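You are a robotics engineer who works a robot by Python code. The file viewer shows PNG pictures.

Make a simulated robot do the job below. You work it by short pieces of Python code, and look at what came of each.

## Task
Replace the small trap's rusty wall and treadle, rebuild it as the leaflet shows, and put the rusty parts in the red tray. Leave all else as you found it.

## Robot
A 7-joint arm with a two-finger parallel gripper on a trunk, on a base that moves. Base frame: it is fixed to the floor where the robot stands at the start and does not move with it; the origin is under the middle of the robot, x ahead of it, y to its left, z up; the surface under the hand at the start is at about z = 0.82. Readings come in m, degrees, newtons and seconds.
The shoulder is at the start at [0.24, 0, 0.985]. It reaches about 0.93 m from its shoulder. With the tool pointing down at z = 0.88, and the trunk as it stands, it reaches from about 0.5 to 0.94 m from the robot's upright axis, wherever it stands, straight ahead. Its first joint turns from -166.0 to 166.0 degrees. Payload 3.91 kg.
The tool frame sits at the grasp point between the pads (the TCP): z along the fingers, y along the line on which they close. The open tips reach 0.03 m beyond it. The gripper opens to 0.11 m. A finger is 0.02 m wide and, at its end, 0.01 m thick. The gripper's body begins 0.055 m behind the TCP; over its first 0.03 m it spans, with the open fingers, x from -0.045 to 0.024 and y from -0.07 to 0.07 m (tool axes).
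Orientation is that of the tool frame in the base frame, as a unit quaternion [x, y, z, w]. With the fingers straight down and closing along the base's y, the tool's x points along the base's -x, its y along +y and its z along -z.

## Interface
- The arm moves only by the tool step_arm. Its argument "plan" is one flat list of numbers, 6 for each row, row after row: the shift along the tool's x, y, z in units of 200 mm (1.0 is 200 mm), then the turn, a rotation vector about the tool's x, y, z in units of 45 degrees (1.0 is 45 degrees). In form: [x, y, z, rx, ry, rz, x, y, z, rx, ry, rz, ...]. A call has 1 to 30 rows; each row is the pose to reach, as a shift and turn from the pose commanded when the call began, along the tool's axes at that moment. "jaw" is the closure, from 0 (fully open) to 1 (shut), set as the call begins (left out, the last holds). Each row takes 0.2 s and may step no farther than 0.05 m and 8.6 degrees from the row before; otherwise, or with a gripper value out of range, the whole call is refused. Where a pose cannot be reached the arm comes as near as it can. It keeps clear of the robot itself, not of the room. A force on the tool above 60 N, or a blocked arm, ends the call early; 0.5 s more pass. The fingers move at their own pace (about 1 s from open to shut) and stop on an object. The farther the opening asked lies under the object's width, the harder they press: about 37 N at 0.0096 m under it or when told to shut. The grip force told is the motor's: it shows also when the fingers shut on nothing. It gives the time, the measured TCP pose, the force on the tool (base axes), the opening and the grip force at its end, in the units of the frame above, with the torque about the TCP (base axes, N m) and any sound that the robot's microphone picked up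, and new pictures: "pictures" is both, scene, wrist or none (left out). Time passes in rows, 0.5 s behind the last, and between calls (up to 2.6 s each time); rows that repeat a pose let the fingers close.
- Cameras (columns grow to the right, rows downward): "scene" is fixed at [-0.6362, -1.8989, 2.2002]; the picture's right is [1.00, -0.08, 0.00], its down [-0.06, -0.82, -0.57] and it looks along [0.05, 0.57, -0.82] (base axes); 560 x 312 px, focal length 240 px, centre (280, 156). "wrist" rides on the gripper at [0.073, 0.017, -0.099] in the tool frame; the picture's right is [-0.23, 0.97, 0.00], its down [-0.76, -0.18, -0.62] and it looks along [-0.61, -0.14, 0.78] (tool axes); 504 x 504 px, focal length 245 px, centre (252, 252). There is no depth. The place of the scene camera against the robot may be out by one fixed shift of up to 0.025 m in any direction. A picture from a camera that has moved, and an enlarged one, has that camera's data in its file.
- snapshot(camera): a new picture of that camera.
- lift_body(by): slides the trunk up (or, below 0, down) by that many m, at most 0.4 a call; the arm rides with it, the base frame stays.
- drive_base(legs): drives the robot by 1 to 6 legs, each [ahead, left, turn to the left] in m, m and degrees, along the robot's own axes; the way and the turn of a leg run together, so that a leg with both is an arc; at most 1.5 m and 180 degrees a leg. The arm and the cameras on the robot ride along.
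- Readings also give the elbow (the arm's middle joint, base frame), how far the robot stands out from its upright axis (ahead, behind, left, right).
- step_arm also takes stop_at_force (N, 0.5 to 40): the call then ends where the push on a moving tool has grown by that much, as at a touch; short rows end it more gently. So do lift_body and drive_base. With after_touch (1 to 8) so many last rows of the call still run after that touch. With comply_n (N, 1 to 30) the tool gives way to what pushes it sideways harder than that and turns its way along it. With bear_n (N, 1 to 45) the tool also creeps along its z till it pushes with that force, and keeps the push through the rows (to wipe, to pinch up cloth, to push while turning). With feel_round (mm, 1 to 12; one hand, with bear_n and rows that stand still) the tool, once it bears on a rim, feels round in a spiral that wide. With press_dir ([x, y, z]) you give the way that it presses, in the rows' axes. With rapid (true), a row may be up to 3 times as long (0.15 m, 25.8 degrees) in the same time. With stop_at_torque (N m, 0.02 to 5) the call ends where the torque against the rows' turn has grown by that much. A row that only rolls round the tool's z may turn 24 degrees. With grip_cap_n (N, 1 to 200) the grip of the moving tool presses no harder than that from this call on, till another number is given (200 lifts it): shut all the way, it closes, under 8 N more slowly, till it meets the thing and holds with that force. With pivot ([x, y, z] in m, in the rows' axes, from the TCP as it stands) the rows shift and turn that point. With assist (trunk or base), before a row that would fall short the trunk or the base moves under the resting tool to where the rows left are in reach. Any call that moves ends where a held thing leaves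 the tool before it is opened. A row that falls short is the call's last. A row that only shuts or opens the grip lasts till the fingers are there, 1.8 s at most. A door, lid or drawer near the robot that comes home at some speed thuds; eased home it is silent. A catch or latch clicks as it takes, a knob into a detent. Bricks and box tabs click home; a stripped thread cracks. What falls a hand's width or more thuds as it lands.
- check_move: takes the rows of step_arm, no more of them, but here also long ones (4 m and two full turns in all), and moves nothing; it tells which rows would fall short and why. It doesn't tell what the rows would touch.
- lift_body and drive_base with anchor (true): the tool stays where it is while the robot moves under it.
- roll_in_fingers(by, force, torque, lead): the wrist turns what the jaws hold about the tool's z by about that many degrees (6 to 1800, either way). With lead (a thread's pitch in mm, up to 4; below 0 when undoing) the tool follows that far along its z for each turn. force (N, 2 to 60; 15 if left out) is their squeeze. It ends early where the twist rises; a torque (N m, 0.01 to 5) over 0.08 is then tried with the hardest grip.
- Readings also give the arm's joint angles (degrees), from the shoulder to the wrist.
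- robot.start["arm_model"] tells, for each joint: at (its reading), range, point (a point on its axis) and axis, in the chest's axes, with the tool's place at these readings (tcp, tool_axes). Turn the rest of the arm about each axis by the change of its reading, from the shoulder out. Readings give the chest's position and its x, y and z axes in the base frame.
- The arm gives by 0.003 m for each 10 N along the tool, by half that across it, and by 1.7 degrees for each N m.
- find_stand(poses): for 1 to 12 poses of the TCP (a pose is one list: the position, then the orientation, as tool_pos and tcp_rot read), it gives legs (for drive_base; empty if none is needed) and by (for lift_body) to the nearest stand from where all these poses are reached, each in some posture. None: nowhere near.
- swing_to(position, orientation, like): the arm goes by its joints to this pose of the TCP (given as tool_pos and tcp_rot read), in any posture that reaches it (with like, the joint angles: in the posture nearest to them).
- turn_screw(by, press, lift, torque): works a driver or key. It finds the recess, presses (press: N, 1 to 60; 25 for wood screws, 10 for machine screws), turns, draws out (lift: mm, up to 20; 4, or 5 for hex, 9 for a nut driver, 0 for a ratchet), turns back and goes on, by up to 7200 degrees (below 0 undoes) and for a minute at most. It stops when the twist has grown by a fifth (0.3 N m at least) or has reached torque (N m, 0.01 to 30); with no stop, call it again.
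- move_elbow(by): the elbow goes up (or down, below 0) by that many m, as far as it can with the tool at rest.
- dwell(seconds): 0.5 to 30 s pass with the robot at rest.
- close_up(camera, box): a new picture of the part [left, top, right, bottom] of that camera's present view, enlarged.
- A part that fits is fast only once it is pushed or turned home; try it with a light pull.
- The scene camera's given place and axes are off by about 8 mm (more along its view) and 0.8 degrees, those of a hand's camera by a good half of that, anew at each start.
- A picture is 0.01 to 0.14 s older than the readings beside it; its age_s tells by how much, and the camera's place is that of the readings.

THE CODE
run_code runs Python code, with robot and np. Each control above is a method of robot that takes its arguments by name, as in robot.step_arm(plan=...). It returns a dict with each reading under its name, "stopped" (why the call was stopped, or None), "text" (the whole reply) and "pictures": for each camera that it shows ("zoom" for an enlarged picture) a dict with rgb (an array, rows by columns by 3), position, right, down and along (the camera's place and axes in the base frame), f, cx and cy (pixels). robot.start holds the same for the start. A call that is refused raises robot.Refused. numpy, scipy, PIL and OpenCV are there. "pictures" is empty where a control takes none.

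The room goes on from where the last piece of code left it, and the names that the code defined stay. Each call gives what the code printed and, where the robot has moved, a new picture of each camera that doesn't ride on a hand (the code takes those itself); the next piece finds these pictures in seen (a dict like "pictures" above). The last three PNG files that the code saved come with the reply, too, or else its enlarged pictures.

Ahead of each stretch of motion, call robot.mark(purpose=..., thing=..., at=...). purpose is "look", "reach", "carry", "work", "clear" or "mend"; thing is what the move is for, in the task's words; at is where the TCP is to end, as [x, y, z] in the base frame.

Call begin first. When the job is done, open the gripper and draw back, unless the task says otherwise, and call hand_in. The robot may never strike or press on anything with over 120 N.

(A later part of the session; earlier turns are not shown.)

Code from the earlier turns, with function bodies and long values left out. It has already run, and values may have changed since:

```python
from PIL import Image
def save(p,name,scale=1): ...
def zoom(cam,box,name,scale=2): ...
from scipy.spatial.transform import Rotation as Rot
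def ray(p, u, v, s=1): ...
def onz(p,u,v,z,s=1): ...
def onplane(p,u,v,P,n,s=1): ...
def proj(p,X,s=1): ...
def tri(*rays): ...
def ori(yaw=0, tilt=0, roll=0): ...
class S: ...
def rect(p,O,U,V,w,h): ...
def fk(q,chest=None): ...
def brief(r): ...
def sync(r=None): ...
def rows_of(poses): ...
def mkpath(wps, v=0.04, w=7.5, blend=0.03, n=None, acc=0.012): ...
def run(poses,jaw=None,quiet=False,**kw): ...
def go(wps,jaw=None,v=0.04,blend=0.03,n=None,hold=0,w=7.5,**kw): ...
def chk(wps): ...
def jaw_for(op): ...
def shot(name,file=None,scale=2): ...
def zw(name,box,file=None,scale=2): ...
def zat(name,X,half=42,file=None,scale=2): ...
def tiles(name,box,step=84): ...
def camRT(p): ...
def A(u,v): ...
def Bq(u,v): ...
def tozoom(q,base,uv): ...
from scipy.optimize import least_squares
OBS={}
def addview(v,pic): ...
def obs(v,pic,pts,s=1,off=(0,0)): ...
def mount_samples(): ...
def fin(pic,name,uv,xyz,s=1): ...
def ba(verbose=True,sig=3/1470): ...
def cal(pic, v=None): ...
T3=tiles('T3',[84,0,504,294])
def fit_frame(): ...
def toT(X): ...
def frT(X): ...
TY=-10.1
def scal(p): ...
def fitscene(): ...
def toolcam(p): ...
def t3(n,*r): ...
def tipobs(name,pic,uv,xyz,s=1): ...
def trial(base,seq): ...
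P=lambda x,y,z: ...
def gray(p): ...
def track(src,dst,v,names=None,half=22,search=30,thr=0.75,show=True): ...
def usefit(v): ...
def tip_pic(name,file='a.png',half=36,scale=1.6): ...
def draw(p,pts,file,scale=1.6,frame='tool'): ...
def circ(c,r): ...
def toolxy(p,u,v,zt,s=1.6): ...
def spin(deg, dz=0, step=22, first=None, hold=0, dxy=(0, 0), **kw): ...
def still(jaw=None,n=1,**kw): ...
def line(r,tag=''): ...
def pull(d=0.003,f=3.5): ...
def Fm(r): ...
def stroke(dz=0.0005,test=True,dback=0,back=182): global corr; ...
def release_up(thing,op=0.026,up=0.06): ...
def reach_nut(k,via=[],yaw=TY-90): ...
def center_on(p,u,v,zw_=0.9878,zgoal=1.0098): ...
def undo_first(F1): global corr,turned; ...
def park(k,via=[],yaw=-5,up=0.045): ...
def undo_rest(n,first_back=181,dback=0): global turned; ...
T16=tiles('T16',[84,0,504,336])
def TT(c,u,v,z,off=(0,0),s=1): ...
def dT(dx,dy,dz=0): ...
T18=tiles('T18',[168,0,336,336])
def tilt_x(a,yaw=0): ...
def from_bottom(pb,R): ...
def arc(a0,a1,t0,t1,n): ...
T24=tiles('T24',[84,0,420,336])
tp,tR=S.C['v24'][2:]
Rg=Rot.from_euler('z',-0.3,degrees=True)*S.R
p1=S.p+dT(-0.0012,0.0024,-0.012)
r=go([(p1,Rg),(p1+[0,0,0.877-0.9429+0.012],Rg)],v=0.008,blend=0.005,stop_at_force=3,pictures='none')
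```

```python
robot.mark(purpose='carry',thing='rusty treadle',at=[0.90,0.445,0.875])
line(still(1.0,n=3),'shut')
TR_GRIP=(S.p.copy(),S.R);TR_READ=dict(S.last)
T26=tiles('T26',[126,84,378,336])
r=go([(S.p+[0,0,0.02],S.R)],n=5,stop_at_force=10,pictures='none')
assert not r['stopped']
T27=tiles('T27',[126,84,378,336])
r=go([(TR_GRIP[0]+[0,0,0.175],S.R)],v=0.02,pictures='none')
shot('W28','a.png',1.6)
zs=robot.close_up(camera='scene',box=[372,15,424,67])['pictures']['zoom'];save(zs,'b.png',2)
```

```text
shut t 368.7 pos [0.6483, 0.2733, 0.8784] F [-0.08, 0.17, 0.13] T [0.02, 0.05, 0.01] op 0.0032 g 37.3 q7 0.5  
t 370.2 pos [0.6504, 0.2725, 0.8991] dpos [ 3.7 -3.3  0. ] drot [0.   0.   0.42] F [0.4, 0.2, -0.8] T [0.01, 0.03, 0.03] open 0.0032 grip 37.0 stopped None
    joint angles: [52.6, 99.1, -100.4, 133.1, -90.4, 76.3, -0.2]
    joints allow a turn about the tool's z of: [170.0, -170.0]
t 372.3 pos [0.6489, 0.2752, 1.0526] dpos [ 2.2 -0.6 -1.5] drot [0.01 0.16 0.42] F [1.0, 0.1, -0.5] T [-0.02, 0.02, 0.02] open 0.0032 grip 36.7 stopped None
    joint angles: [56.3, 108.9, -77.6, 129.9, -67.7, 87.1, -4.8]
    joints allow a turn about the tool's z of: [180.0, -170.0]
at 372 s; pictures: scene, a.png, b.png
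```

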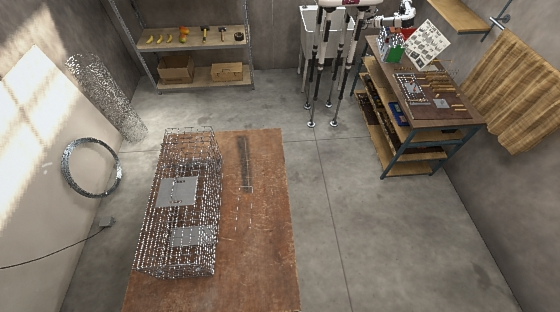

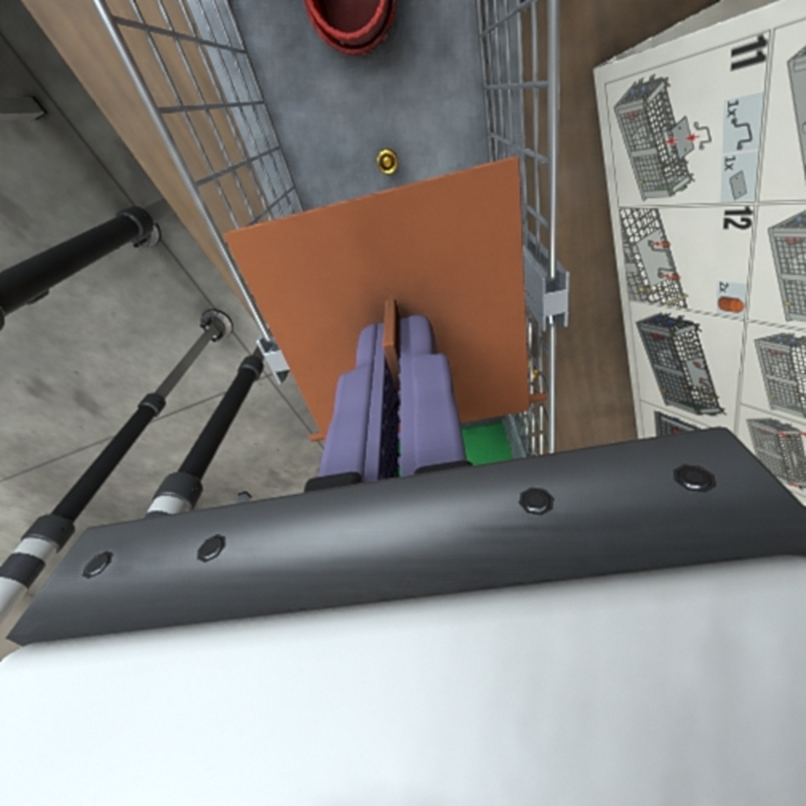

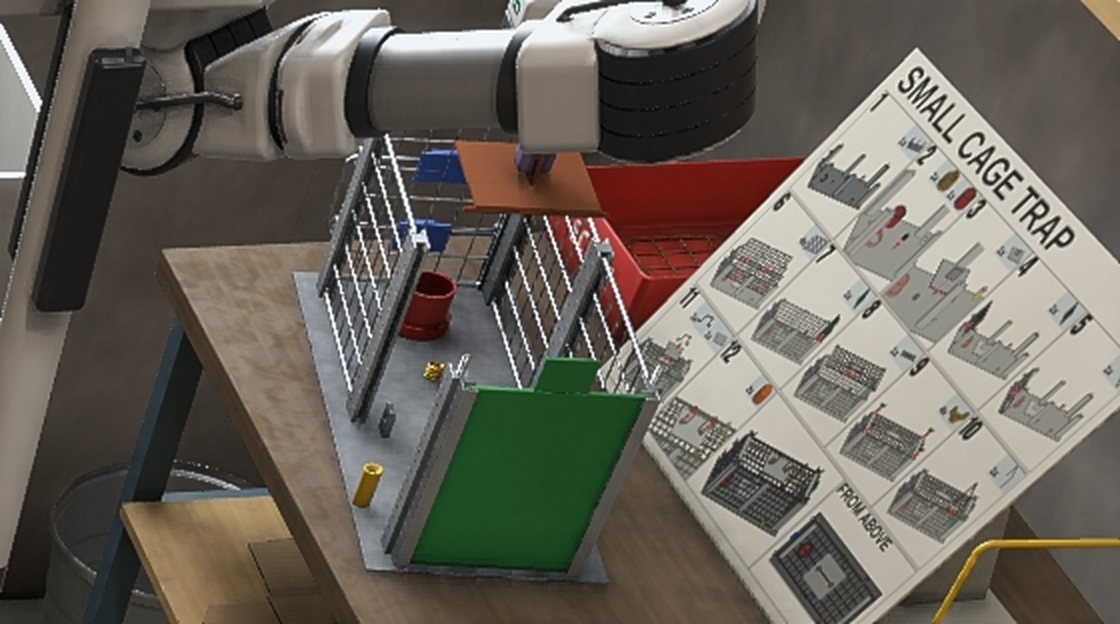

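```python
zw('spring',[222,80,262,120],'b.png',1)
wps=[(np.array([0.78,0.38,1.065]),ori(-50)),(np.array([0.898,0.447,1.04]),ori(0)),(np.array([0.90,0.447,0.886]),ori(0),0.03)]
assert 'every row' in chk(wps)['text']
go(wps,blend=[0.06,0.04],pictures='none',w=8)
r=go([(np.array([0.90,0.447,0.864]),ori(0))],n=6,stop_at_force=2.0,pictures='none')
shot('W29','a.png',1.6)
```

```text
every row is in reach
t 377.0 pos [0.9014, 0.4435, 0.8854] dpos [ 1.4 -3.5 -0.6] drot [-0.34 -0.23  0.  ] F [0.1, 0.1, -1.1] T [-0.02, 0.01, -0.03] open 0.0032 grip 37.2 stopped None
    joint angles: [10.0, 88.1, -95.1, 65.3, -89.9, 84.7, -124.6]
    joints allow a turn about the tool's z of: [290.0, -40.0]
t 378.6 pos [0.9031, 0.4454, 0.8707] dpos [ 3.1 -1.6  6.7] drot [-0.23 -0.11  0.  ] F [0.5, 0.4, -0.6] T [-0.03, 0.01, 0.0] open 0.0032 grip 37.7 stopped stopped in row 6: the force on the tool changed by as much as was asked; the commanded pose now lies on the row's line, as far along as the tool got
    joint angles: [9.5, 87.0, -95.8, 64.3, -90.5, 83.6, -124.9]
    joints allow a turn about the tool's z of: [290.0, -40.0]
    stopped in row 6: the force on the tool changed by as much as was asked; the commanded pose now lies on the row's line, as far along as the tool got
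at 379 s; pictures: scene, b.png, a.png
```

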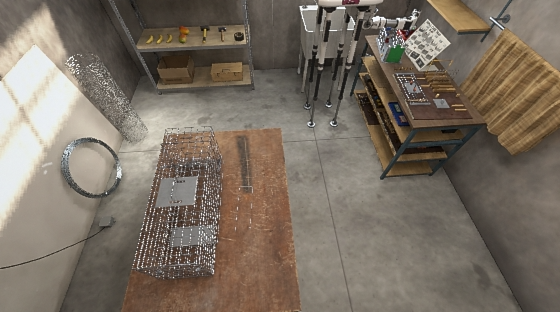

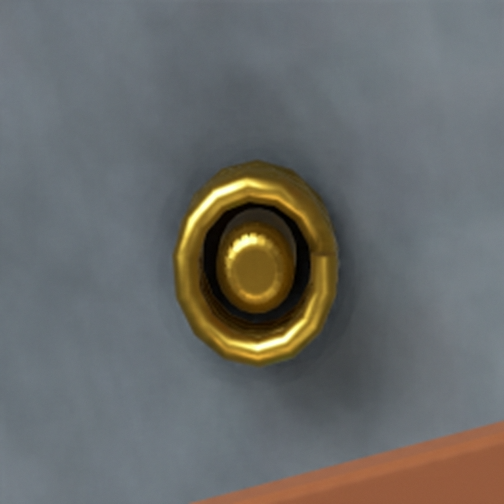

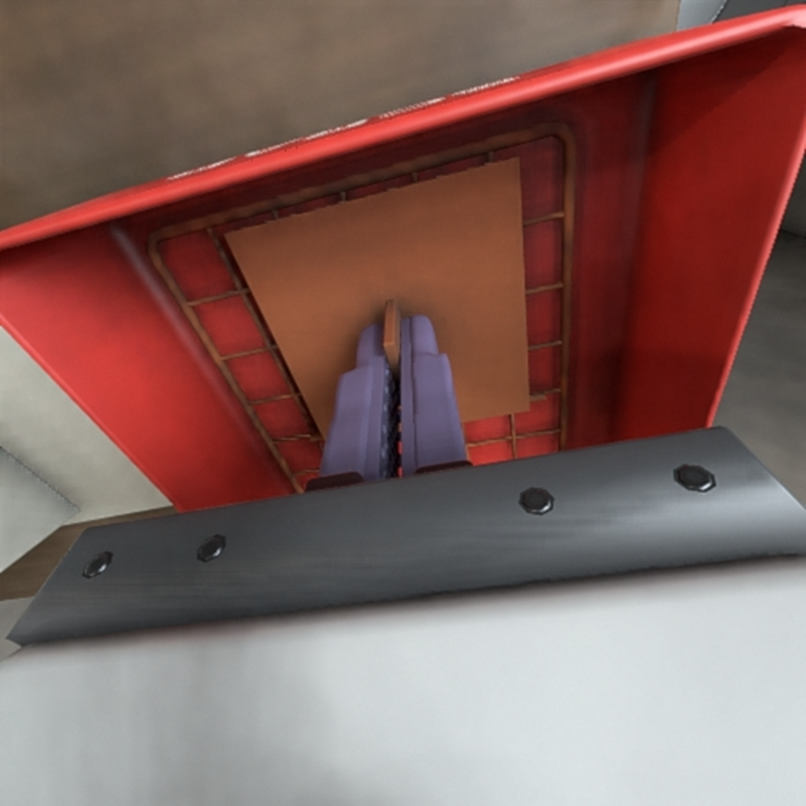

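```python
robot.mark(purpose='clear',thing='rusty treadle',at=[0.74,0.33,1.08])
still(jaw_for(0.022))
wps=[(np.array([0.895,0.445,1.03]),ori(0)),(np.array([0.82,0.40,1.075]),ori(-25)),(np.array([0.74,0.33,1.08]),ori(-60))]
go(wps,blend=[0.04,0.04],pictures='none',quiet=True);line(S.last)
shot('W30','a.png',1.4)
robot.mark(purpose='reach',thing='new treadle',at=[0.797,-0.569,0.877])
r=robot.drive_base(legs=[[0,-0.29,0]]);S.last=r;sync();print(r['robot x, y, heading'],r['chest position'],r['tool_pos'],r['stopped'])
pn=np.array([0.797,-0.568,0.93])
wps=[(np.array([0.74,-0.35,1.07]),ori(-90)),(pn+[0,0,0.08],ori(-93.7)),(pn,ori(-93.7),0.025)]
assert 'every row' in chk(wps)['text']
go(wps,blend=[0.08,0.04],pictures='none')
T31=tiles('T31',[126,0,378,336]);Image.fromarray(T31['rgb'][300:1500,150:1400]).save('b.png')
```

```text
t 382.8 pos [0.7397, 0.3294, 1.0794] F [-0.7, -0.4, -0.2] T [-0.03, -0.01, 0.02] op 0.0225 g 0.0 q7 -49.2  
[0.0671, -0.093, 0.1] [0.2089, -0.0916, 1.1395] [0.7394, 0.0383, 1.0798] None
every row is in reach
t 390.3 pos [0.7973, -0.5663, 0.9297] dpos [ 0.3  1.7 -0.3] drot [ 0.09  0.24 -0.11] F [-0.2, 0.6, -0.3] T [-0.02, -0.01, -0.02] open 0.0225 grip 0.1 stopped None
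    joint angles: [69.1, 90.3, -91.5, 50.0, -88.8, 89.1, -105.3]
    joints allow a turn about the tool's z of: [270.0, -60.0]
at 390 s; pictures: scene, a.png, b.png
```

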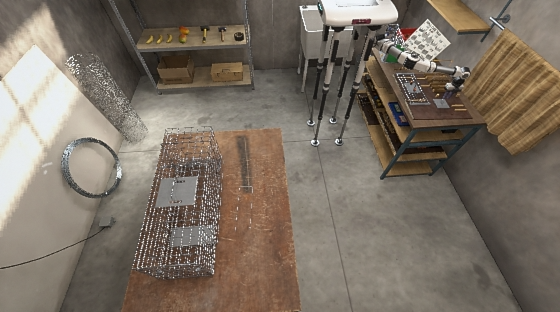

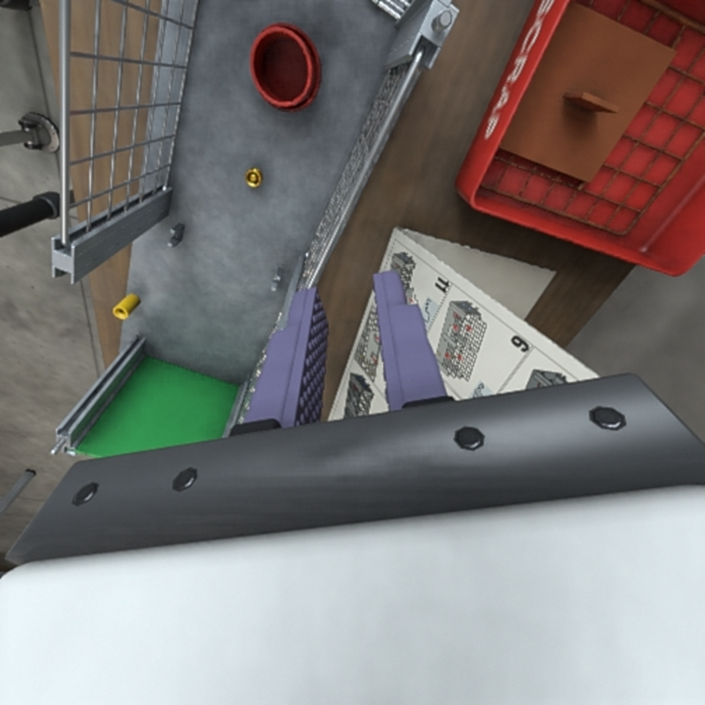

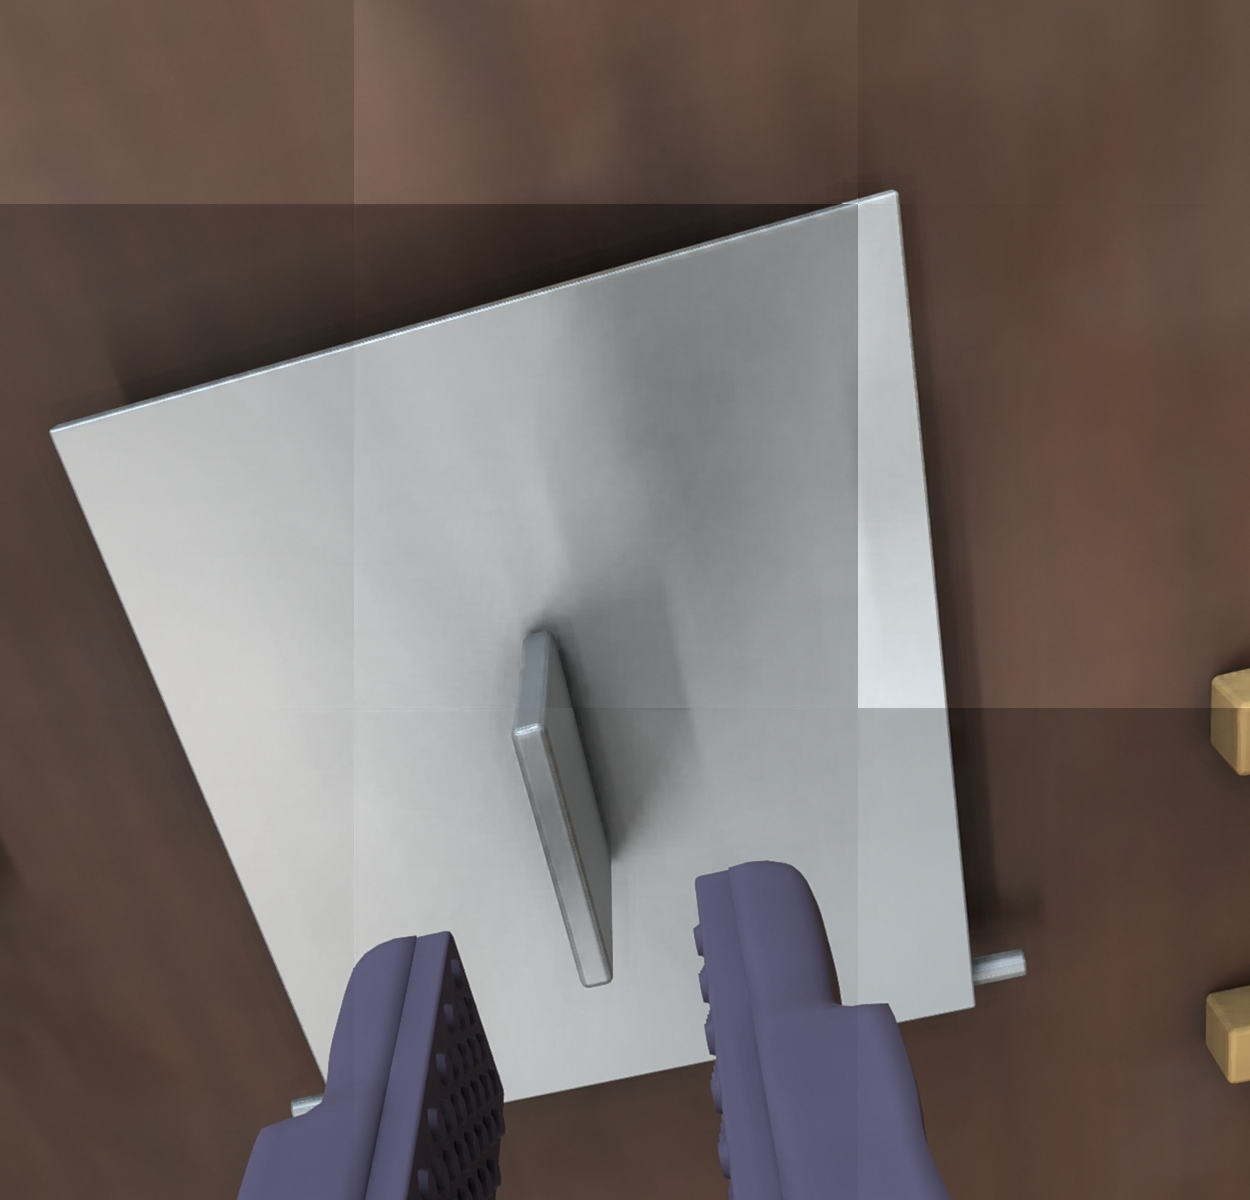

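```python
def pnp(pic,model,uv,off=(0,0),s=1,t0=None,R0_=None):
    t=toolcam(pic);model=np.array(model,float);uv=np.array(uv,float)+off
    def f(x): return (proj(t,x[:3]+(Rot.from_rotvec(x[3:])*R0_).apply(model),s)-uv).ravel()
    sol=least_squares(f,np.r_[t0,0,0,0],x_scale=[1e-3]*3+[1e-2]*3)
    print('t',(sol.x[:3]*1000).round(1),'rot',np.degrees(sol.x[3:]).round(2),'res',sol.fun.round(0))
    return sol.x[:3],Rot.from_rotvec(sol.x[3:])
TM=np.array([[49.8,-48,0],[49.8,48,0],[-50.6,48,0],[15.6,0,-33.7],[-15.7,0,-33.7]])/1000  # in tool-like axes
I3=Rot.identity()
pnp(T24,TM,[(54,297),(841,88),(905,856),(497,575),(555,820)],(450,400),t0=[0,0,0.1],R0_=I3)
t,Rr=pnp(T31,TM,[(50,432),(898,193),(974,1006),(527,733),(598,984)],(150,300),t0=[0,0,0.09],R0_=I3)
print('plate top z',S.last['tool_pos'][2]-t[2])
```

```text
t [  2.8  -1.4 104.4] rot [-0.01 -0.19  0.54] res [ 0. -1. -1.  0.  0.  1. -1.  1.  1. -1.]
t [ 3.2 -2.4 87.6] rot [-0.37  0.29 -0.36] res [ 1. -1. -1. -0. -0. -0.  1. -1. -0.  2.]
plate top z 0.8421254830792545
at 390 s; pictures: none, as the robot has not moved
```

```python
go([(S.p+S.R.apply([0.0028,-0.0022,0.0476]),S.R*Rot.from_euler('z',-0.3,degrees=True))],v=0.015,pictures='none',quiet=True);line(S.last)
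robot.mark(purpose='carry',thing='new treadle',at=list(frT([0.0007,0.0237,0.878])))
line(still(1.0,n=3),'shut')
pt=frT([0.0007,0.0237,0])
wps=[(S.p+[-0.01,0,0.12],S.R,0.03),(np.array([0.70,-0.35,1.075]),ori(-96)),(pt+[0,0,1.075],ori(TY-90)),(pt+[0,0,0.955],ori(TY-90),0.018)]
assert 'every row' in chk(wps)['text']
go(wps,blend=[0.04,0.08,0.02],pictures='none')
T32=tiles('T32',[126,0,378,336]);Image.fromarray(T32['rgb'][400:1750,50:1400]).save('a.png')
```

```text
t 391.5 pos [0.7946, -0.5642, 0.8815] F [1.1, -0.1, 0.4] T [-0.01, -0.02, -0.05] op 0.0225 g 0.1 q7 -105.4  
shut t 392.6 pos [0.7945, -0.5641, 0.8814] F [-0.07, -0.04, 0.06] T [0.02, -0.02, 0.02] op 0.0031 g 36.9 q7 -105.3  
every row is in reach
t 399.0 pos [0.6487, 0.2758, 1.0333] dpos [ 0.3  1.4 -1. ] drot [-0.07  0.09 -0.2 ] F [-0.6, -0.6, -1.2] T [0.03, 0.0, -0.01] open 0.0031 grip 36.5 stopped None
    joint angles: [4.6, 106.0, -88.7, 100.9, -73.8, 88.3, 16.6]
    joints allow a turn about the tool's z of: [160.0, -190.0]
t 400.4 pos [0.6492, 0.2777, 0.9534] dpos [ 0.8  3.3 -1.6] drot [-0.07  0.09 -0.2 ] F [-0.2, -1.1, -1.2] T [0.02, -0.05, -0.02] open 0.0031 grip 37.0 stopped None
    joint angles: [4.0, 100.7, -95.6, 103.1, -80.6, 82.2, 18.2]
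    joints allow a turn about the tool's z of: [160.0, -190.0]
at 400 s; pictures: scene, a.png
```

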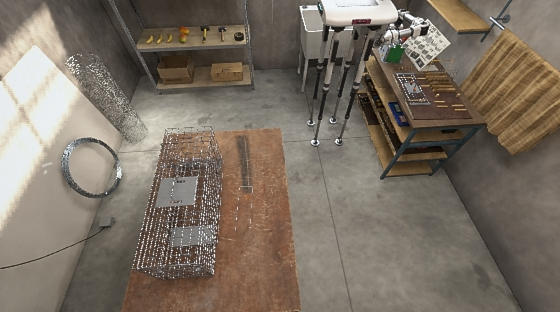

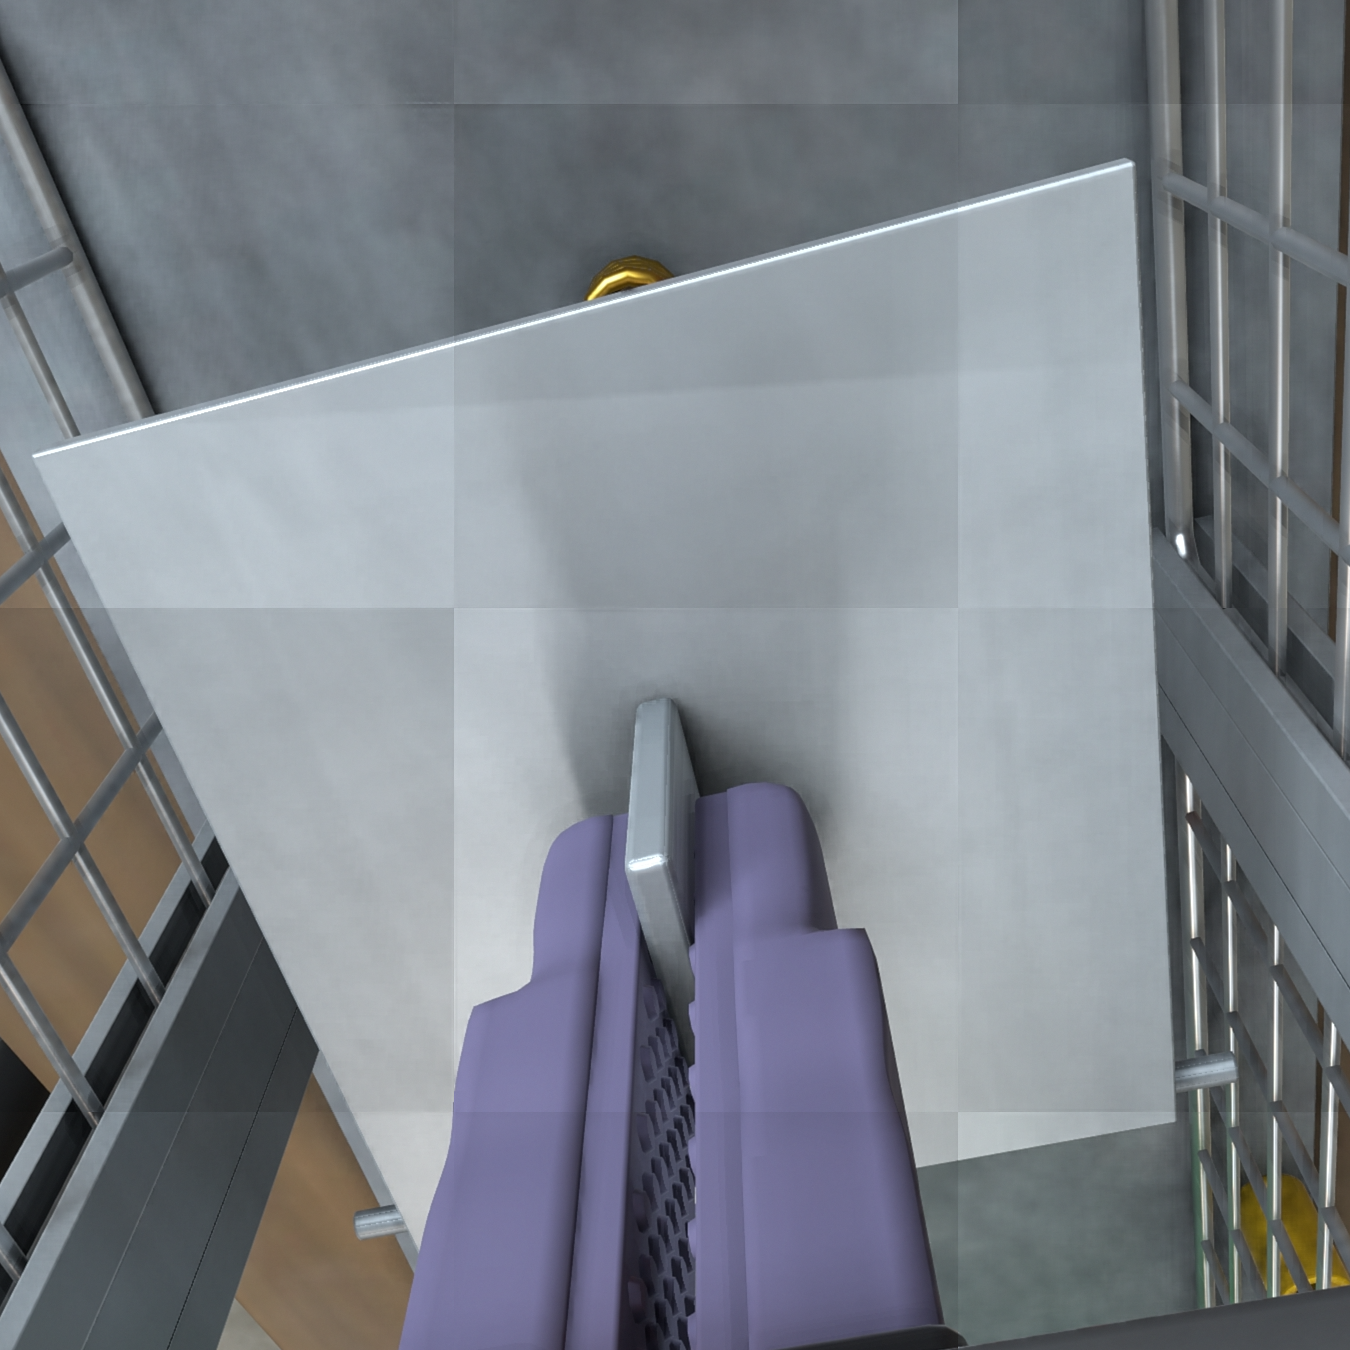

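```python
t,Rr=pnp(T32,TM[:4],[(33,457),(1134,163),(1176,1121),(646,863)],(50,400),t0=[0,0,0.04],R0_=I3)
print('tool',toT(S.last['tool_pos'])*1000, 'cal',toT(cal(T32,'_')['position']-Rot.from_quat(S.last['tcp_rot']).apply(S.mp))*1000)
print('fp1 seen',TT(cal(T32,'_'),1154,527,0.822,(50,400)))
cur=toT(S.last['tool_pos'])
d=np.array([0.0007-t[1]-cur[0],0.0237-t[0]-cur[1]]);print(d)
p1=S.p+dT(d[0],d[1],-0.012)
r=go([(p1,S.R),(p1+[0,0,0.8935-0.9534+0.012],S.R)],v=0.008,blend=0.005,stop_at_force=3,pictures='none')
T33=tiles('T33',[126,84,378,336])
a=Image.fromarray(T33['rgb'][500:1250,1000:1400]);b=Image.fromarray(T27['rgb'][500:1250,1000:1400]);c_=Image.fromarray(T26['rgb'][500:1250,1000:1400])
m=Image.new('RGB',(1200,750));m.paste(a,(0,0));m.paste(b,(400,0));m.paste(c_,(800,0));m.save('a.png')
```

```text
t [ 1.1  0.1 39.5] rot [-0.13 -0.14 -0.08] res [ 0. -1. -1. -0.  0.  0.  1.  1.]
tool [  0.9236  27.0886 953.4   ] cal [  1.4036  27.6604 953.1431]
fp1 seen [ 70.1  16.5 822. ]
[-0.0003 -0.0045]
t 403.3 pos [0.6478, 0.2716, 0.8944] dpos [ 0.5  1.6 -0.7] drot [-0.07  0.09 -0.2 ] F [0.6, 0.0, -1.6] T [0.02, 0.01, -0.01] open 0.0031 grip 36.9 stopped None
    joint angles: [3.9, 96.5, -101.0, 103.8, -85.9, 77.8, 19.1]
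    joints allow a turn about the tool's z of: [150.0, -190.0]
at 403 s; pictures: scene, a.png
```

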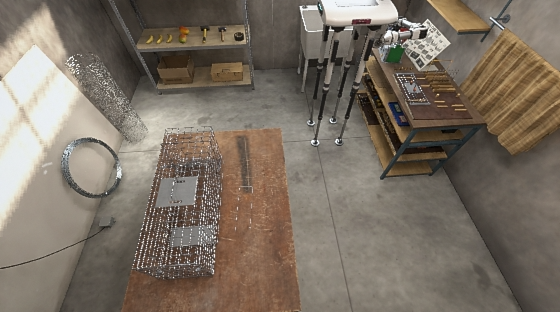

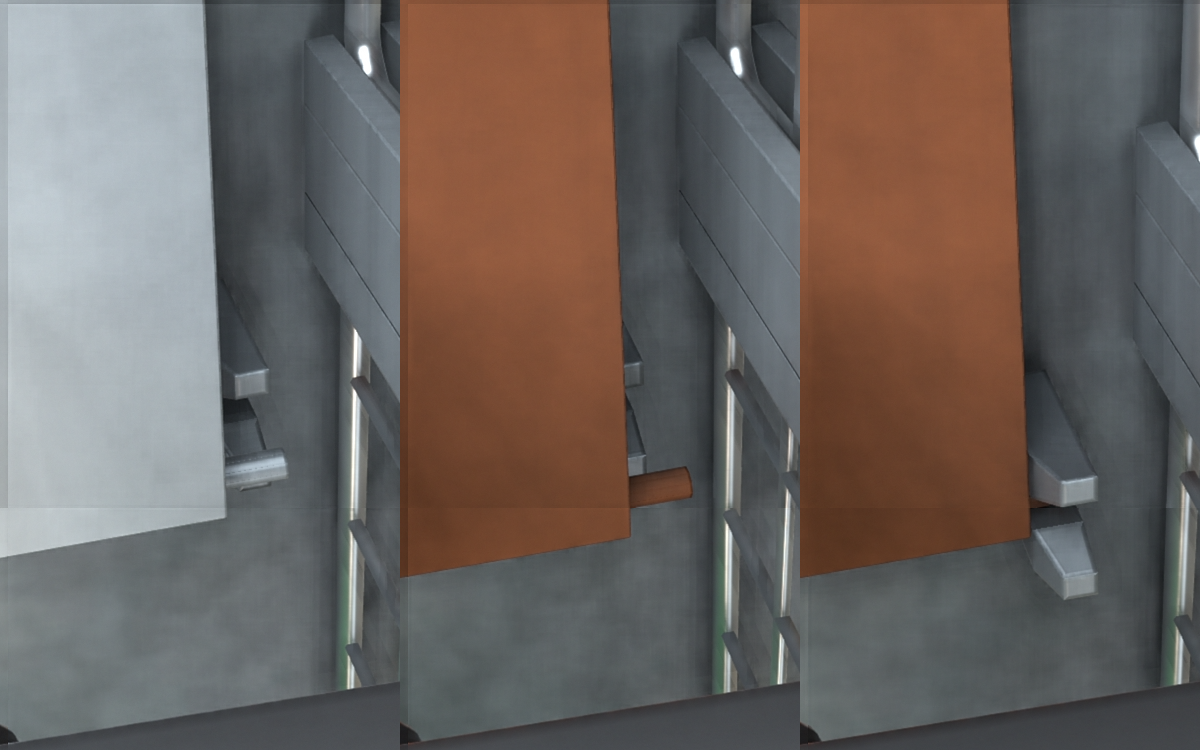

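```python
def tz(p,u,v,z,off=(0,0),s=1): return onz(toolcam(p),u+off[0],v+off[1],z,s)*1000
o=(1000,500)
zb26=0.8784-0.844; zb33=0.8944-0.844
old=tz(T26,229,538,0.040,o)-tz(T26,279,490,zb26,o); new=tz(T33,225,518,0.0395,o)-tz(T33,252,382,zb33,o)
print(old,new,new-old)
print('post', tz(T26,229,538,0.040,o)-tz(T26,336,127,0.8784-0.822,o), tz(T33,225,518,0.0395,o)-tz(T33,305,40,0.8944-0.822,o))
```

```text
[-10.9981  -4.5459   5.6   ] [-11.2861  -6.3823 -10.9   ] [ -0.288   -1.8364 -16.5   ]
post [-43.343 -17.36  -16.4  ] [-43.2744 -19.1795 -32.9   ]
at 403 s; pictures: none, as the robot has not moved
```

```python
p1=S.p+S.R.apply([0.0002,0.0014,0.004])
r=go([(p1,S.R),(p1+[0,0,-0.018],S.R)],n=8,blend=0.002,stop_at_force=3.5,pictures='none')
T34=tiles('T34',[126,84,378,336])
a=Image.fromarray(T34['rgb'][500:1250,900:1400]);c_=Image.fromarray(T26['rgb'][500:1250,900:1400])
m=Image.new('RGB',(1000,750));m.paste(a,(0,0));m.paste(c_,(500,0));m.save('a.png')
```

```text
t 405.2 pos [0.6491, 0.2725, 0.8787] dpos [0.4 2.5 5.6] drot [ 0.25  0.06 -0.13] F [-0.1, 3.4, 0.2] T [0.07, -0.07, 0.0] open 0.0031 grip 37.1 stopped stopped in row 7: the force on the tool changed by as much as was asked; the commanded pose now lies on the row's line, as far along as the tool got
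    joint angles: [3.7, 95.5, -102.4, 103.5, -87.5, 76.5, 19.1]
    joints allow a turn about the tool's z of: [150.0, -190.0]
    stopped in row 7: the force on the tool changed by as much as was asked; the commanded pose now lies on the row's line, as far along as the tool got
at 405 s; pictures: scene, a.png
```

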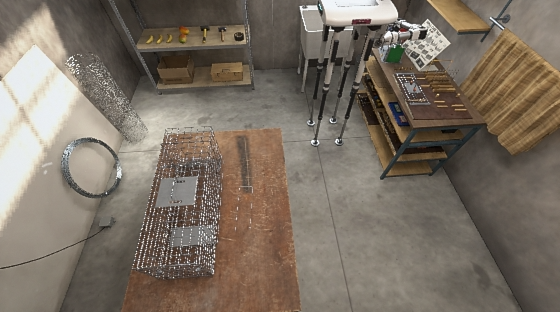

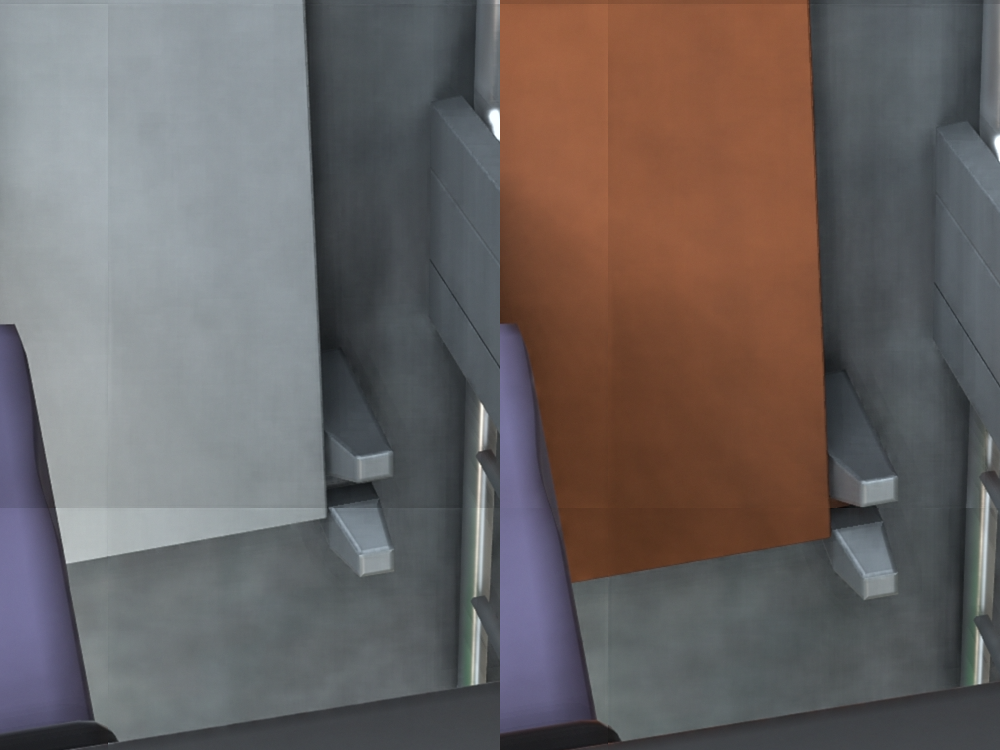

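```python
robot.mark(purpose='clear',thing='new treadle',at=list(S.p+[0,0,0.16]))
r=still(jaw_for(0.022));line(r)
go([(S.p+[0,0,0.066],S.R)],v=0.02,pictures='none',quiet=True);line(S.last)
T35=tiles('T35',[84,0,420,336]);Image.fromarray(T35['rgb'][400:1450,450:1550]).save('a.png')
```

```text
t 406.0 pos [0.6491, 0.2709, 0.878] F [0.25, 1.27, 0.23] T [-0.04, -0.03, -0.02] op 0.0221 g 0.1 q7 19.1  
 t 407.5 pos [0.6478, 0.2705, 0.9452] F [0.3, -0.7, 0.2] T [0.05, 0.01, 0.0] op 0.0221 g 0.1 q7 18.4
at 407 s; pictures: scene, a.png
```

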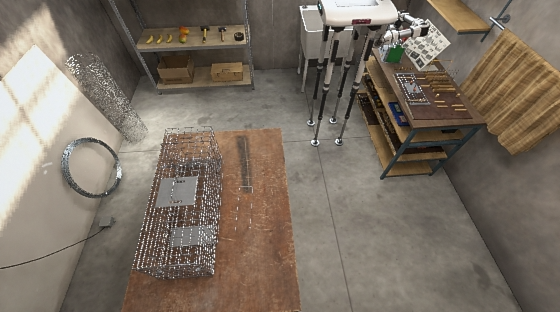

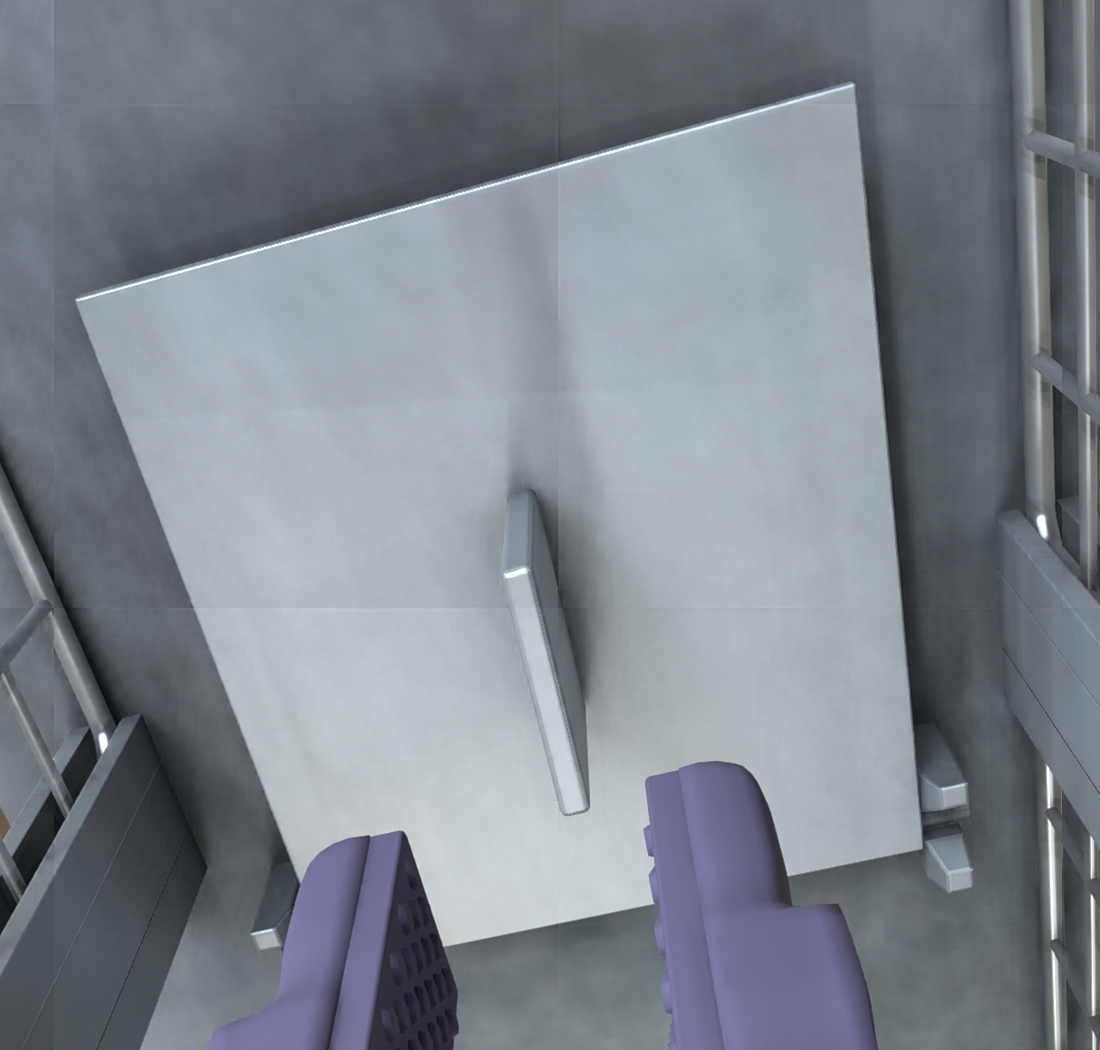

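```python
obs('v35',T35,dict(brk_a=(266,939),brk_c=(952,795),brk_d=(960,880),fp1=(998,515),fp4=(1005,697),np4=(207,868)),1,(450,400))
ba(False)
for nm,P_,uv in [('v24',T24,[(54,297),(841,88),(905,856),(497,575),(555,820)]),('v35',T35,[(76,301),(855,86),(922,849),(517,573),(575,812)])]:
    t,Rr=pnp(P_,TM,uv,(450,400),t0=[0,0,0.1],R0_=I3);tp,tR=S.C[nm][2:]
    print(nm,toT(tp+tR.apply(t))*1000,(tR*Rr*ori(TY-90).inv()).as_rotvec(degrees=True))
print([toT(S.X[k])*1000 for k in('brk_a','brk_c')])
```

```text
t [  2.8  -1.4 104.4] rot [-0.01 -0.2   0.54] res [ 0. -1. -1.  0.  0.  1. -1.  1.  1. -1.]
v24 [  0.7733  23.6961 838.6175] [-0.1873  0.0732 -0.0918]
t [  2.    0.9 106.3] rot [-0.13 -0.23 -0.02] res [ 1. -1. -1. -0. -0. -0. -1. -0.  1.  2.]
v35 [  1.9626  22.9983 838.6209] [ 0.0523  0.0496 -0.1049]
[array([-53.1159, -16.497 , 844.198 ]), array([ 54.0536, -15.9761, 844.9222])]
at 407 s; pictures: none, as the robot has not moved
```

```python
pw=np.array([0.900,-0.316,1.02])
robot.mark(purpose='reach',thing='new wall',at=[0.900,-0.317,0.992])
wps=[(np.array([S.p[0],S.p[1],1.08]),S.R,0.03),(np.array([0.74,-0.18,1.10]),ori(-35)),(pw+[0,0,0.07],ori(-3.6)),(pw,ori(-3.6),0.02)]
assert 'every row' in chk(wps)['text']
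go(wps,blend=[0.03,0.08,0.03],pictures='none')
T36=tiles('T36',[168,0,336,252]);Image.fromarray(T36['rgb'][100:1400,100:800]).save('a.png')
```

```text
every row is in reach
t 413.3 pos [0.9021, -0.3165, 1.0249] dpos [ 2.1 -0.5  4.9] drot [-0.11  0.23  0.05] F [-0.2, 0.5, -0.1] T [0.01, -0.01, 0.04] open 0.0221 grip 0.1 stopped None
    joint angles: [54.0, 96.4, -85.1, 66.3, -86.2, 97.3, -163.6]
    joints allow a turn about the tool's z of: [340.0, 0.0]
at 413 s; pictures: scene, a.png
```

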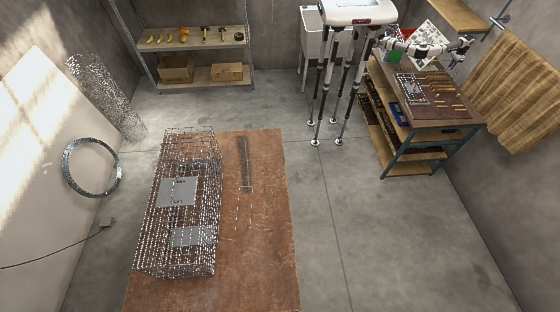

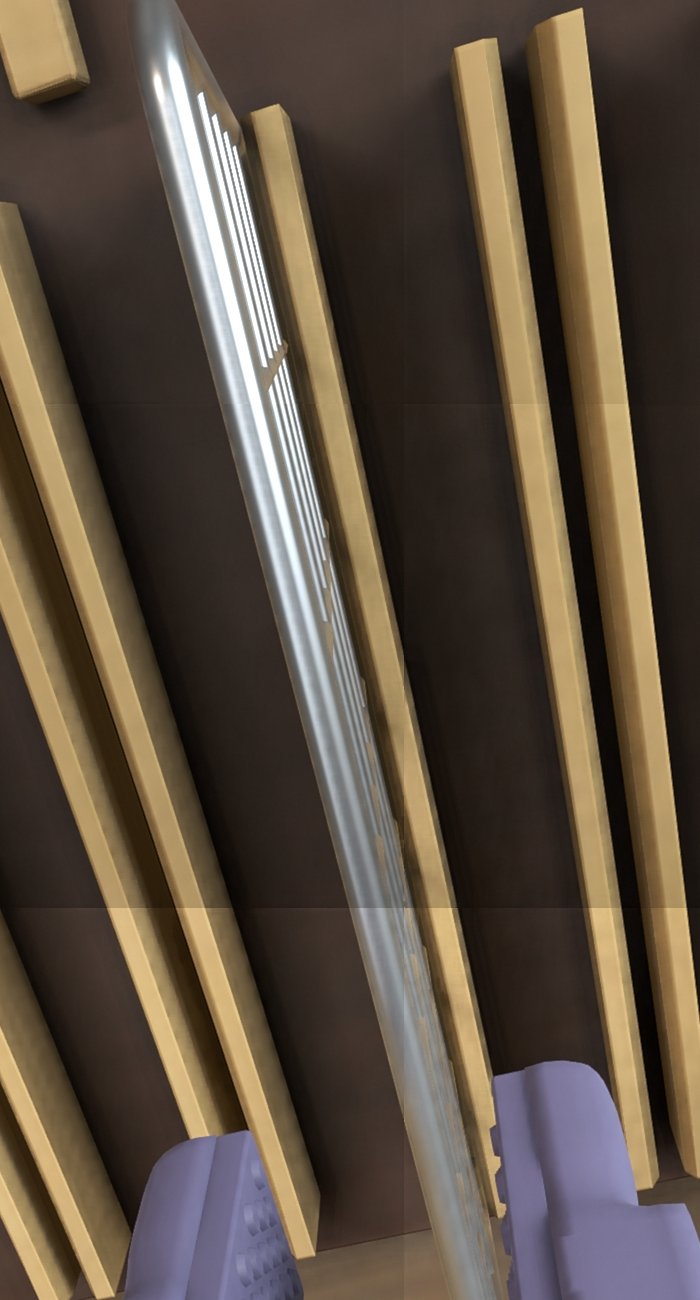

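```python
o=(100,100);zt=S.last['tool_pos'][2]
print('bar',[tz(T36,*uv,zt-0.976,o).round(1) for uv in [(160,70),(300,630),(445,1200)]])
print('slot4 +y rail top',[tz(T36,*uv,zt-0.854,o).round(1) for uv in [(252,112),(279,105),(497,1217)]])
print('slot3 tops',[tz(T36,*uv,zt-0.854,o).round(1) for uv in [(454,49),(483,39),(553,18),(582,9),(640,1188)]])
print('slot5 +y rail',[tz(T36,*uv,zt-0.854,o).round(1) for uv in [(297,1258),(314,1256)]])
print('wire1 low',tz(T36,285,345,zt-0.976+0.1225,o),'wire1 top',tz(T36,266,385,zt-0.976+0.0245,o))
```

```text
bar [array([85.9,  2.7, 48.9]), array([47.5,  2.8, 48.9]), array([-13. ,   3.2,  48.9])]
slot4 +y rail top [array([ 90.5,   2.2, 170.9]), array([ 90.4,   6. , 170.9]), array([-89.7,   2. , 170.9])]
slot3 tops [array([ 90.5,  30.6, 170.9]), array([ 90.6,  34.6, 170.9]), array([ 90.5,  44.1, 170.9]), array([ 90.5,  48. , 170.9]), array([-89.7,  32.4, 170.9])]
slot5 +y rail [array([-89.7, -41.9, 170.9]), array([-90.1, -38.2, 170.9])]
wire1 low [ 64.5042  -0.5815 171.4   ] wire1 top [64.6151  3.0317 73.4   ]
at 413 s; pictures: none, as the robot has not moved
```

```python
go([(S.p+S.R.apply([0.001,-0.0022,0.034]),S.R)],v=0.012,pictures='none',quiet=True);line(S.last)
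robot.mark(purpose='carry',thing='new wall',at=list(frT([-0.072,-0.097,0.986])))
line(still(1.0,n=3),'shut')
zg=S.last['tool_pos'][2];sync()
pw=frT([-0.072,-0.0975,0])
wps=[(S.p+[0,0,0.06],S.R,0.02),(np.array([0.86,-0.32,1.19]),S.R),(np.array([0.66,-0.10,1.20]),ori(-70)),(pw+[0,0,1.20],ori(TY-90)),(pw+[0,0,1.158],ori(TY-90),0.015)]
assert 'every row' in chk(wps)['text']
go(wps,blend=[0.02,0.04,0.08,0.015],pictures='none',acc=None) if False else go(wps,blend=[0.02,0.04,0.08,0.015],pictures='none')
T37=tiles('T37',[168,0,336,252]);Image.fromarray(T37['rgb'][100:1400,100:900]).save('a.png')
zs=robot.close_up(camera='scene',box=[362,8,414,60])['pictures']['zoom'];save(zs,'b.png',2)
```

```text
t 414.6 pos [0.8997, -0.3178, 0.9901] F [-0.4, 0.7, 0.7] T [0.02, 0.03, 0.02] op 0.0221 g 0.1 q7 -163.2  
shut t 415.7 pos [0.8997, -0.3178, 0.99] F [-0.07, -0.32, 0.07] T [-0.02, -0.01, 0.0] op 0.0031 g 37.1 q7 -163.2  
every row is in reach
t 421.7 pos [0.5556, 0.1657, 1.1558] dpos [ 0.  -2.1 -2.2] drot [-0.09 -0.07  0.12] F [-0.3, -0.3, -2.1] T [0.01, 0.0, 0.02] open 0.0031 grip 37.1 stopped None
    joint angles: [21.5, 112.8, -65.2, 119.9, -57.6, 98.2, 25.8]
    joints allow a turn about the tool's z of: [150.0, -200.0]
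at 422 s; pictures: scene, a.png, b.png
```

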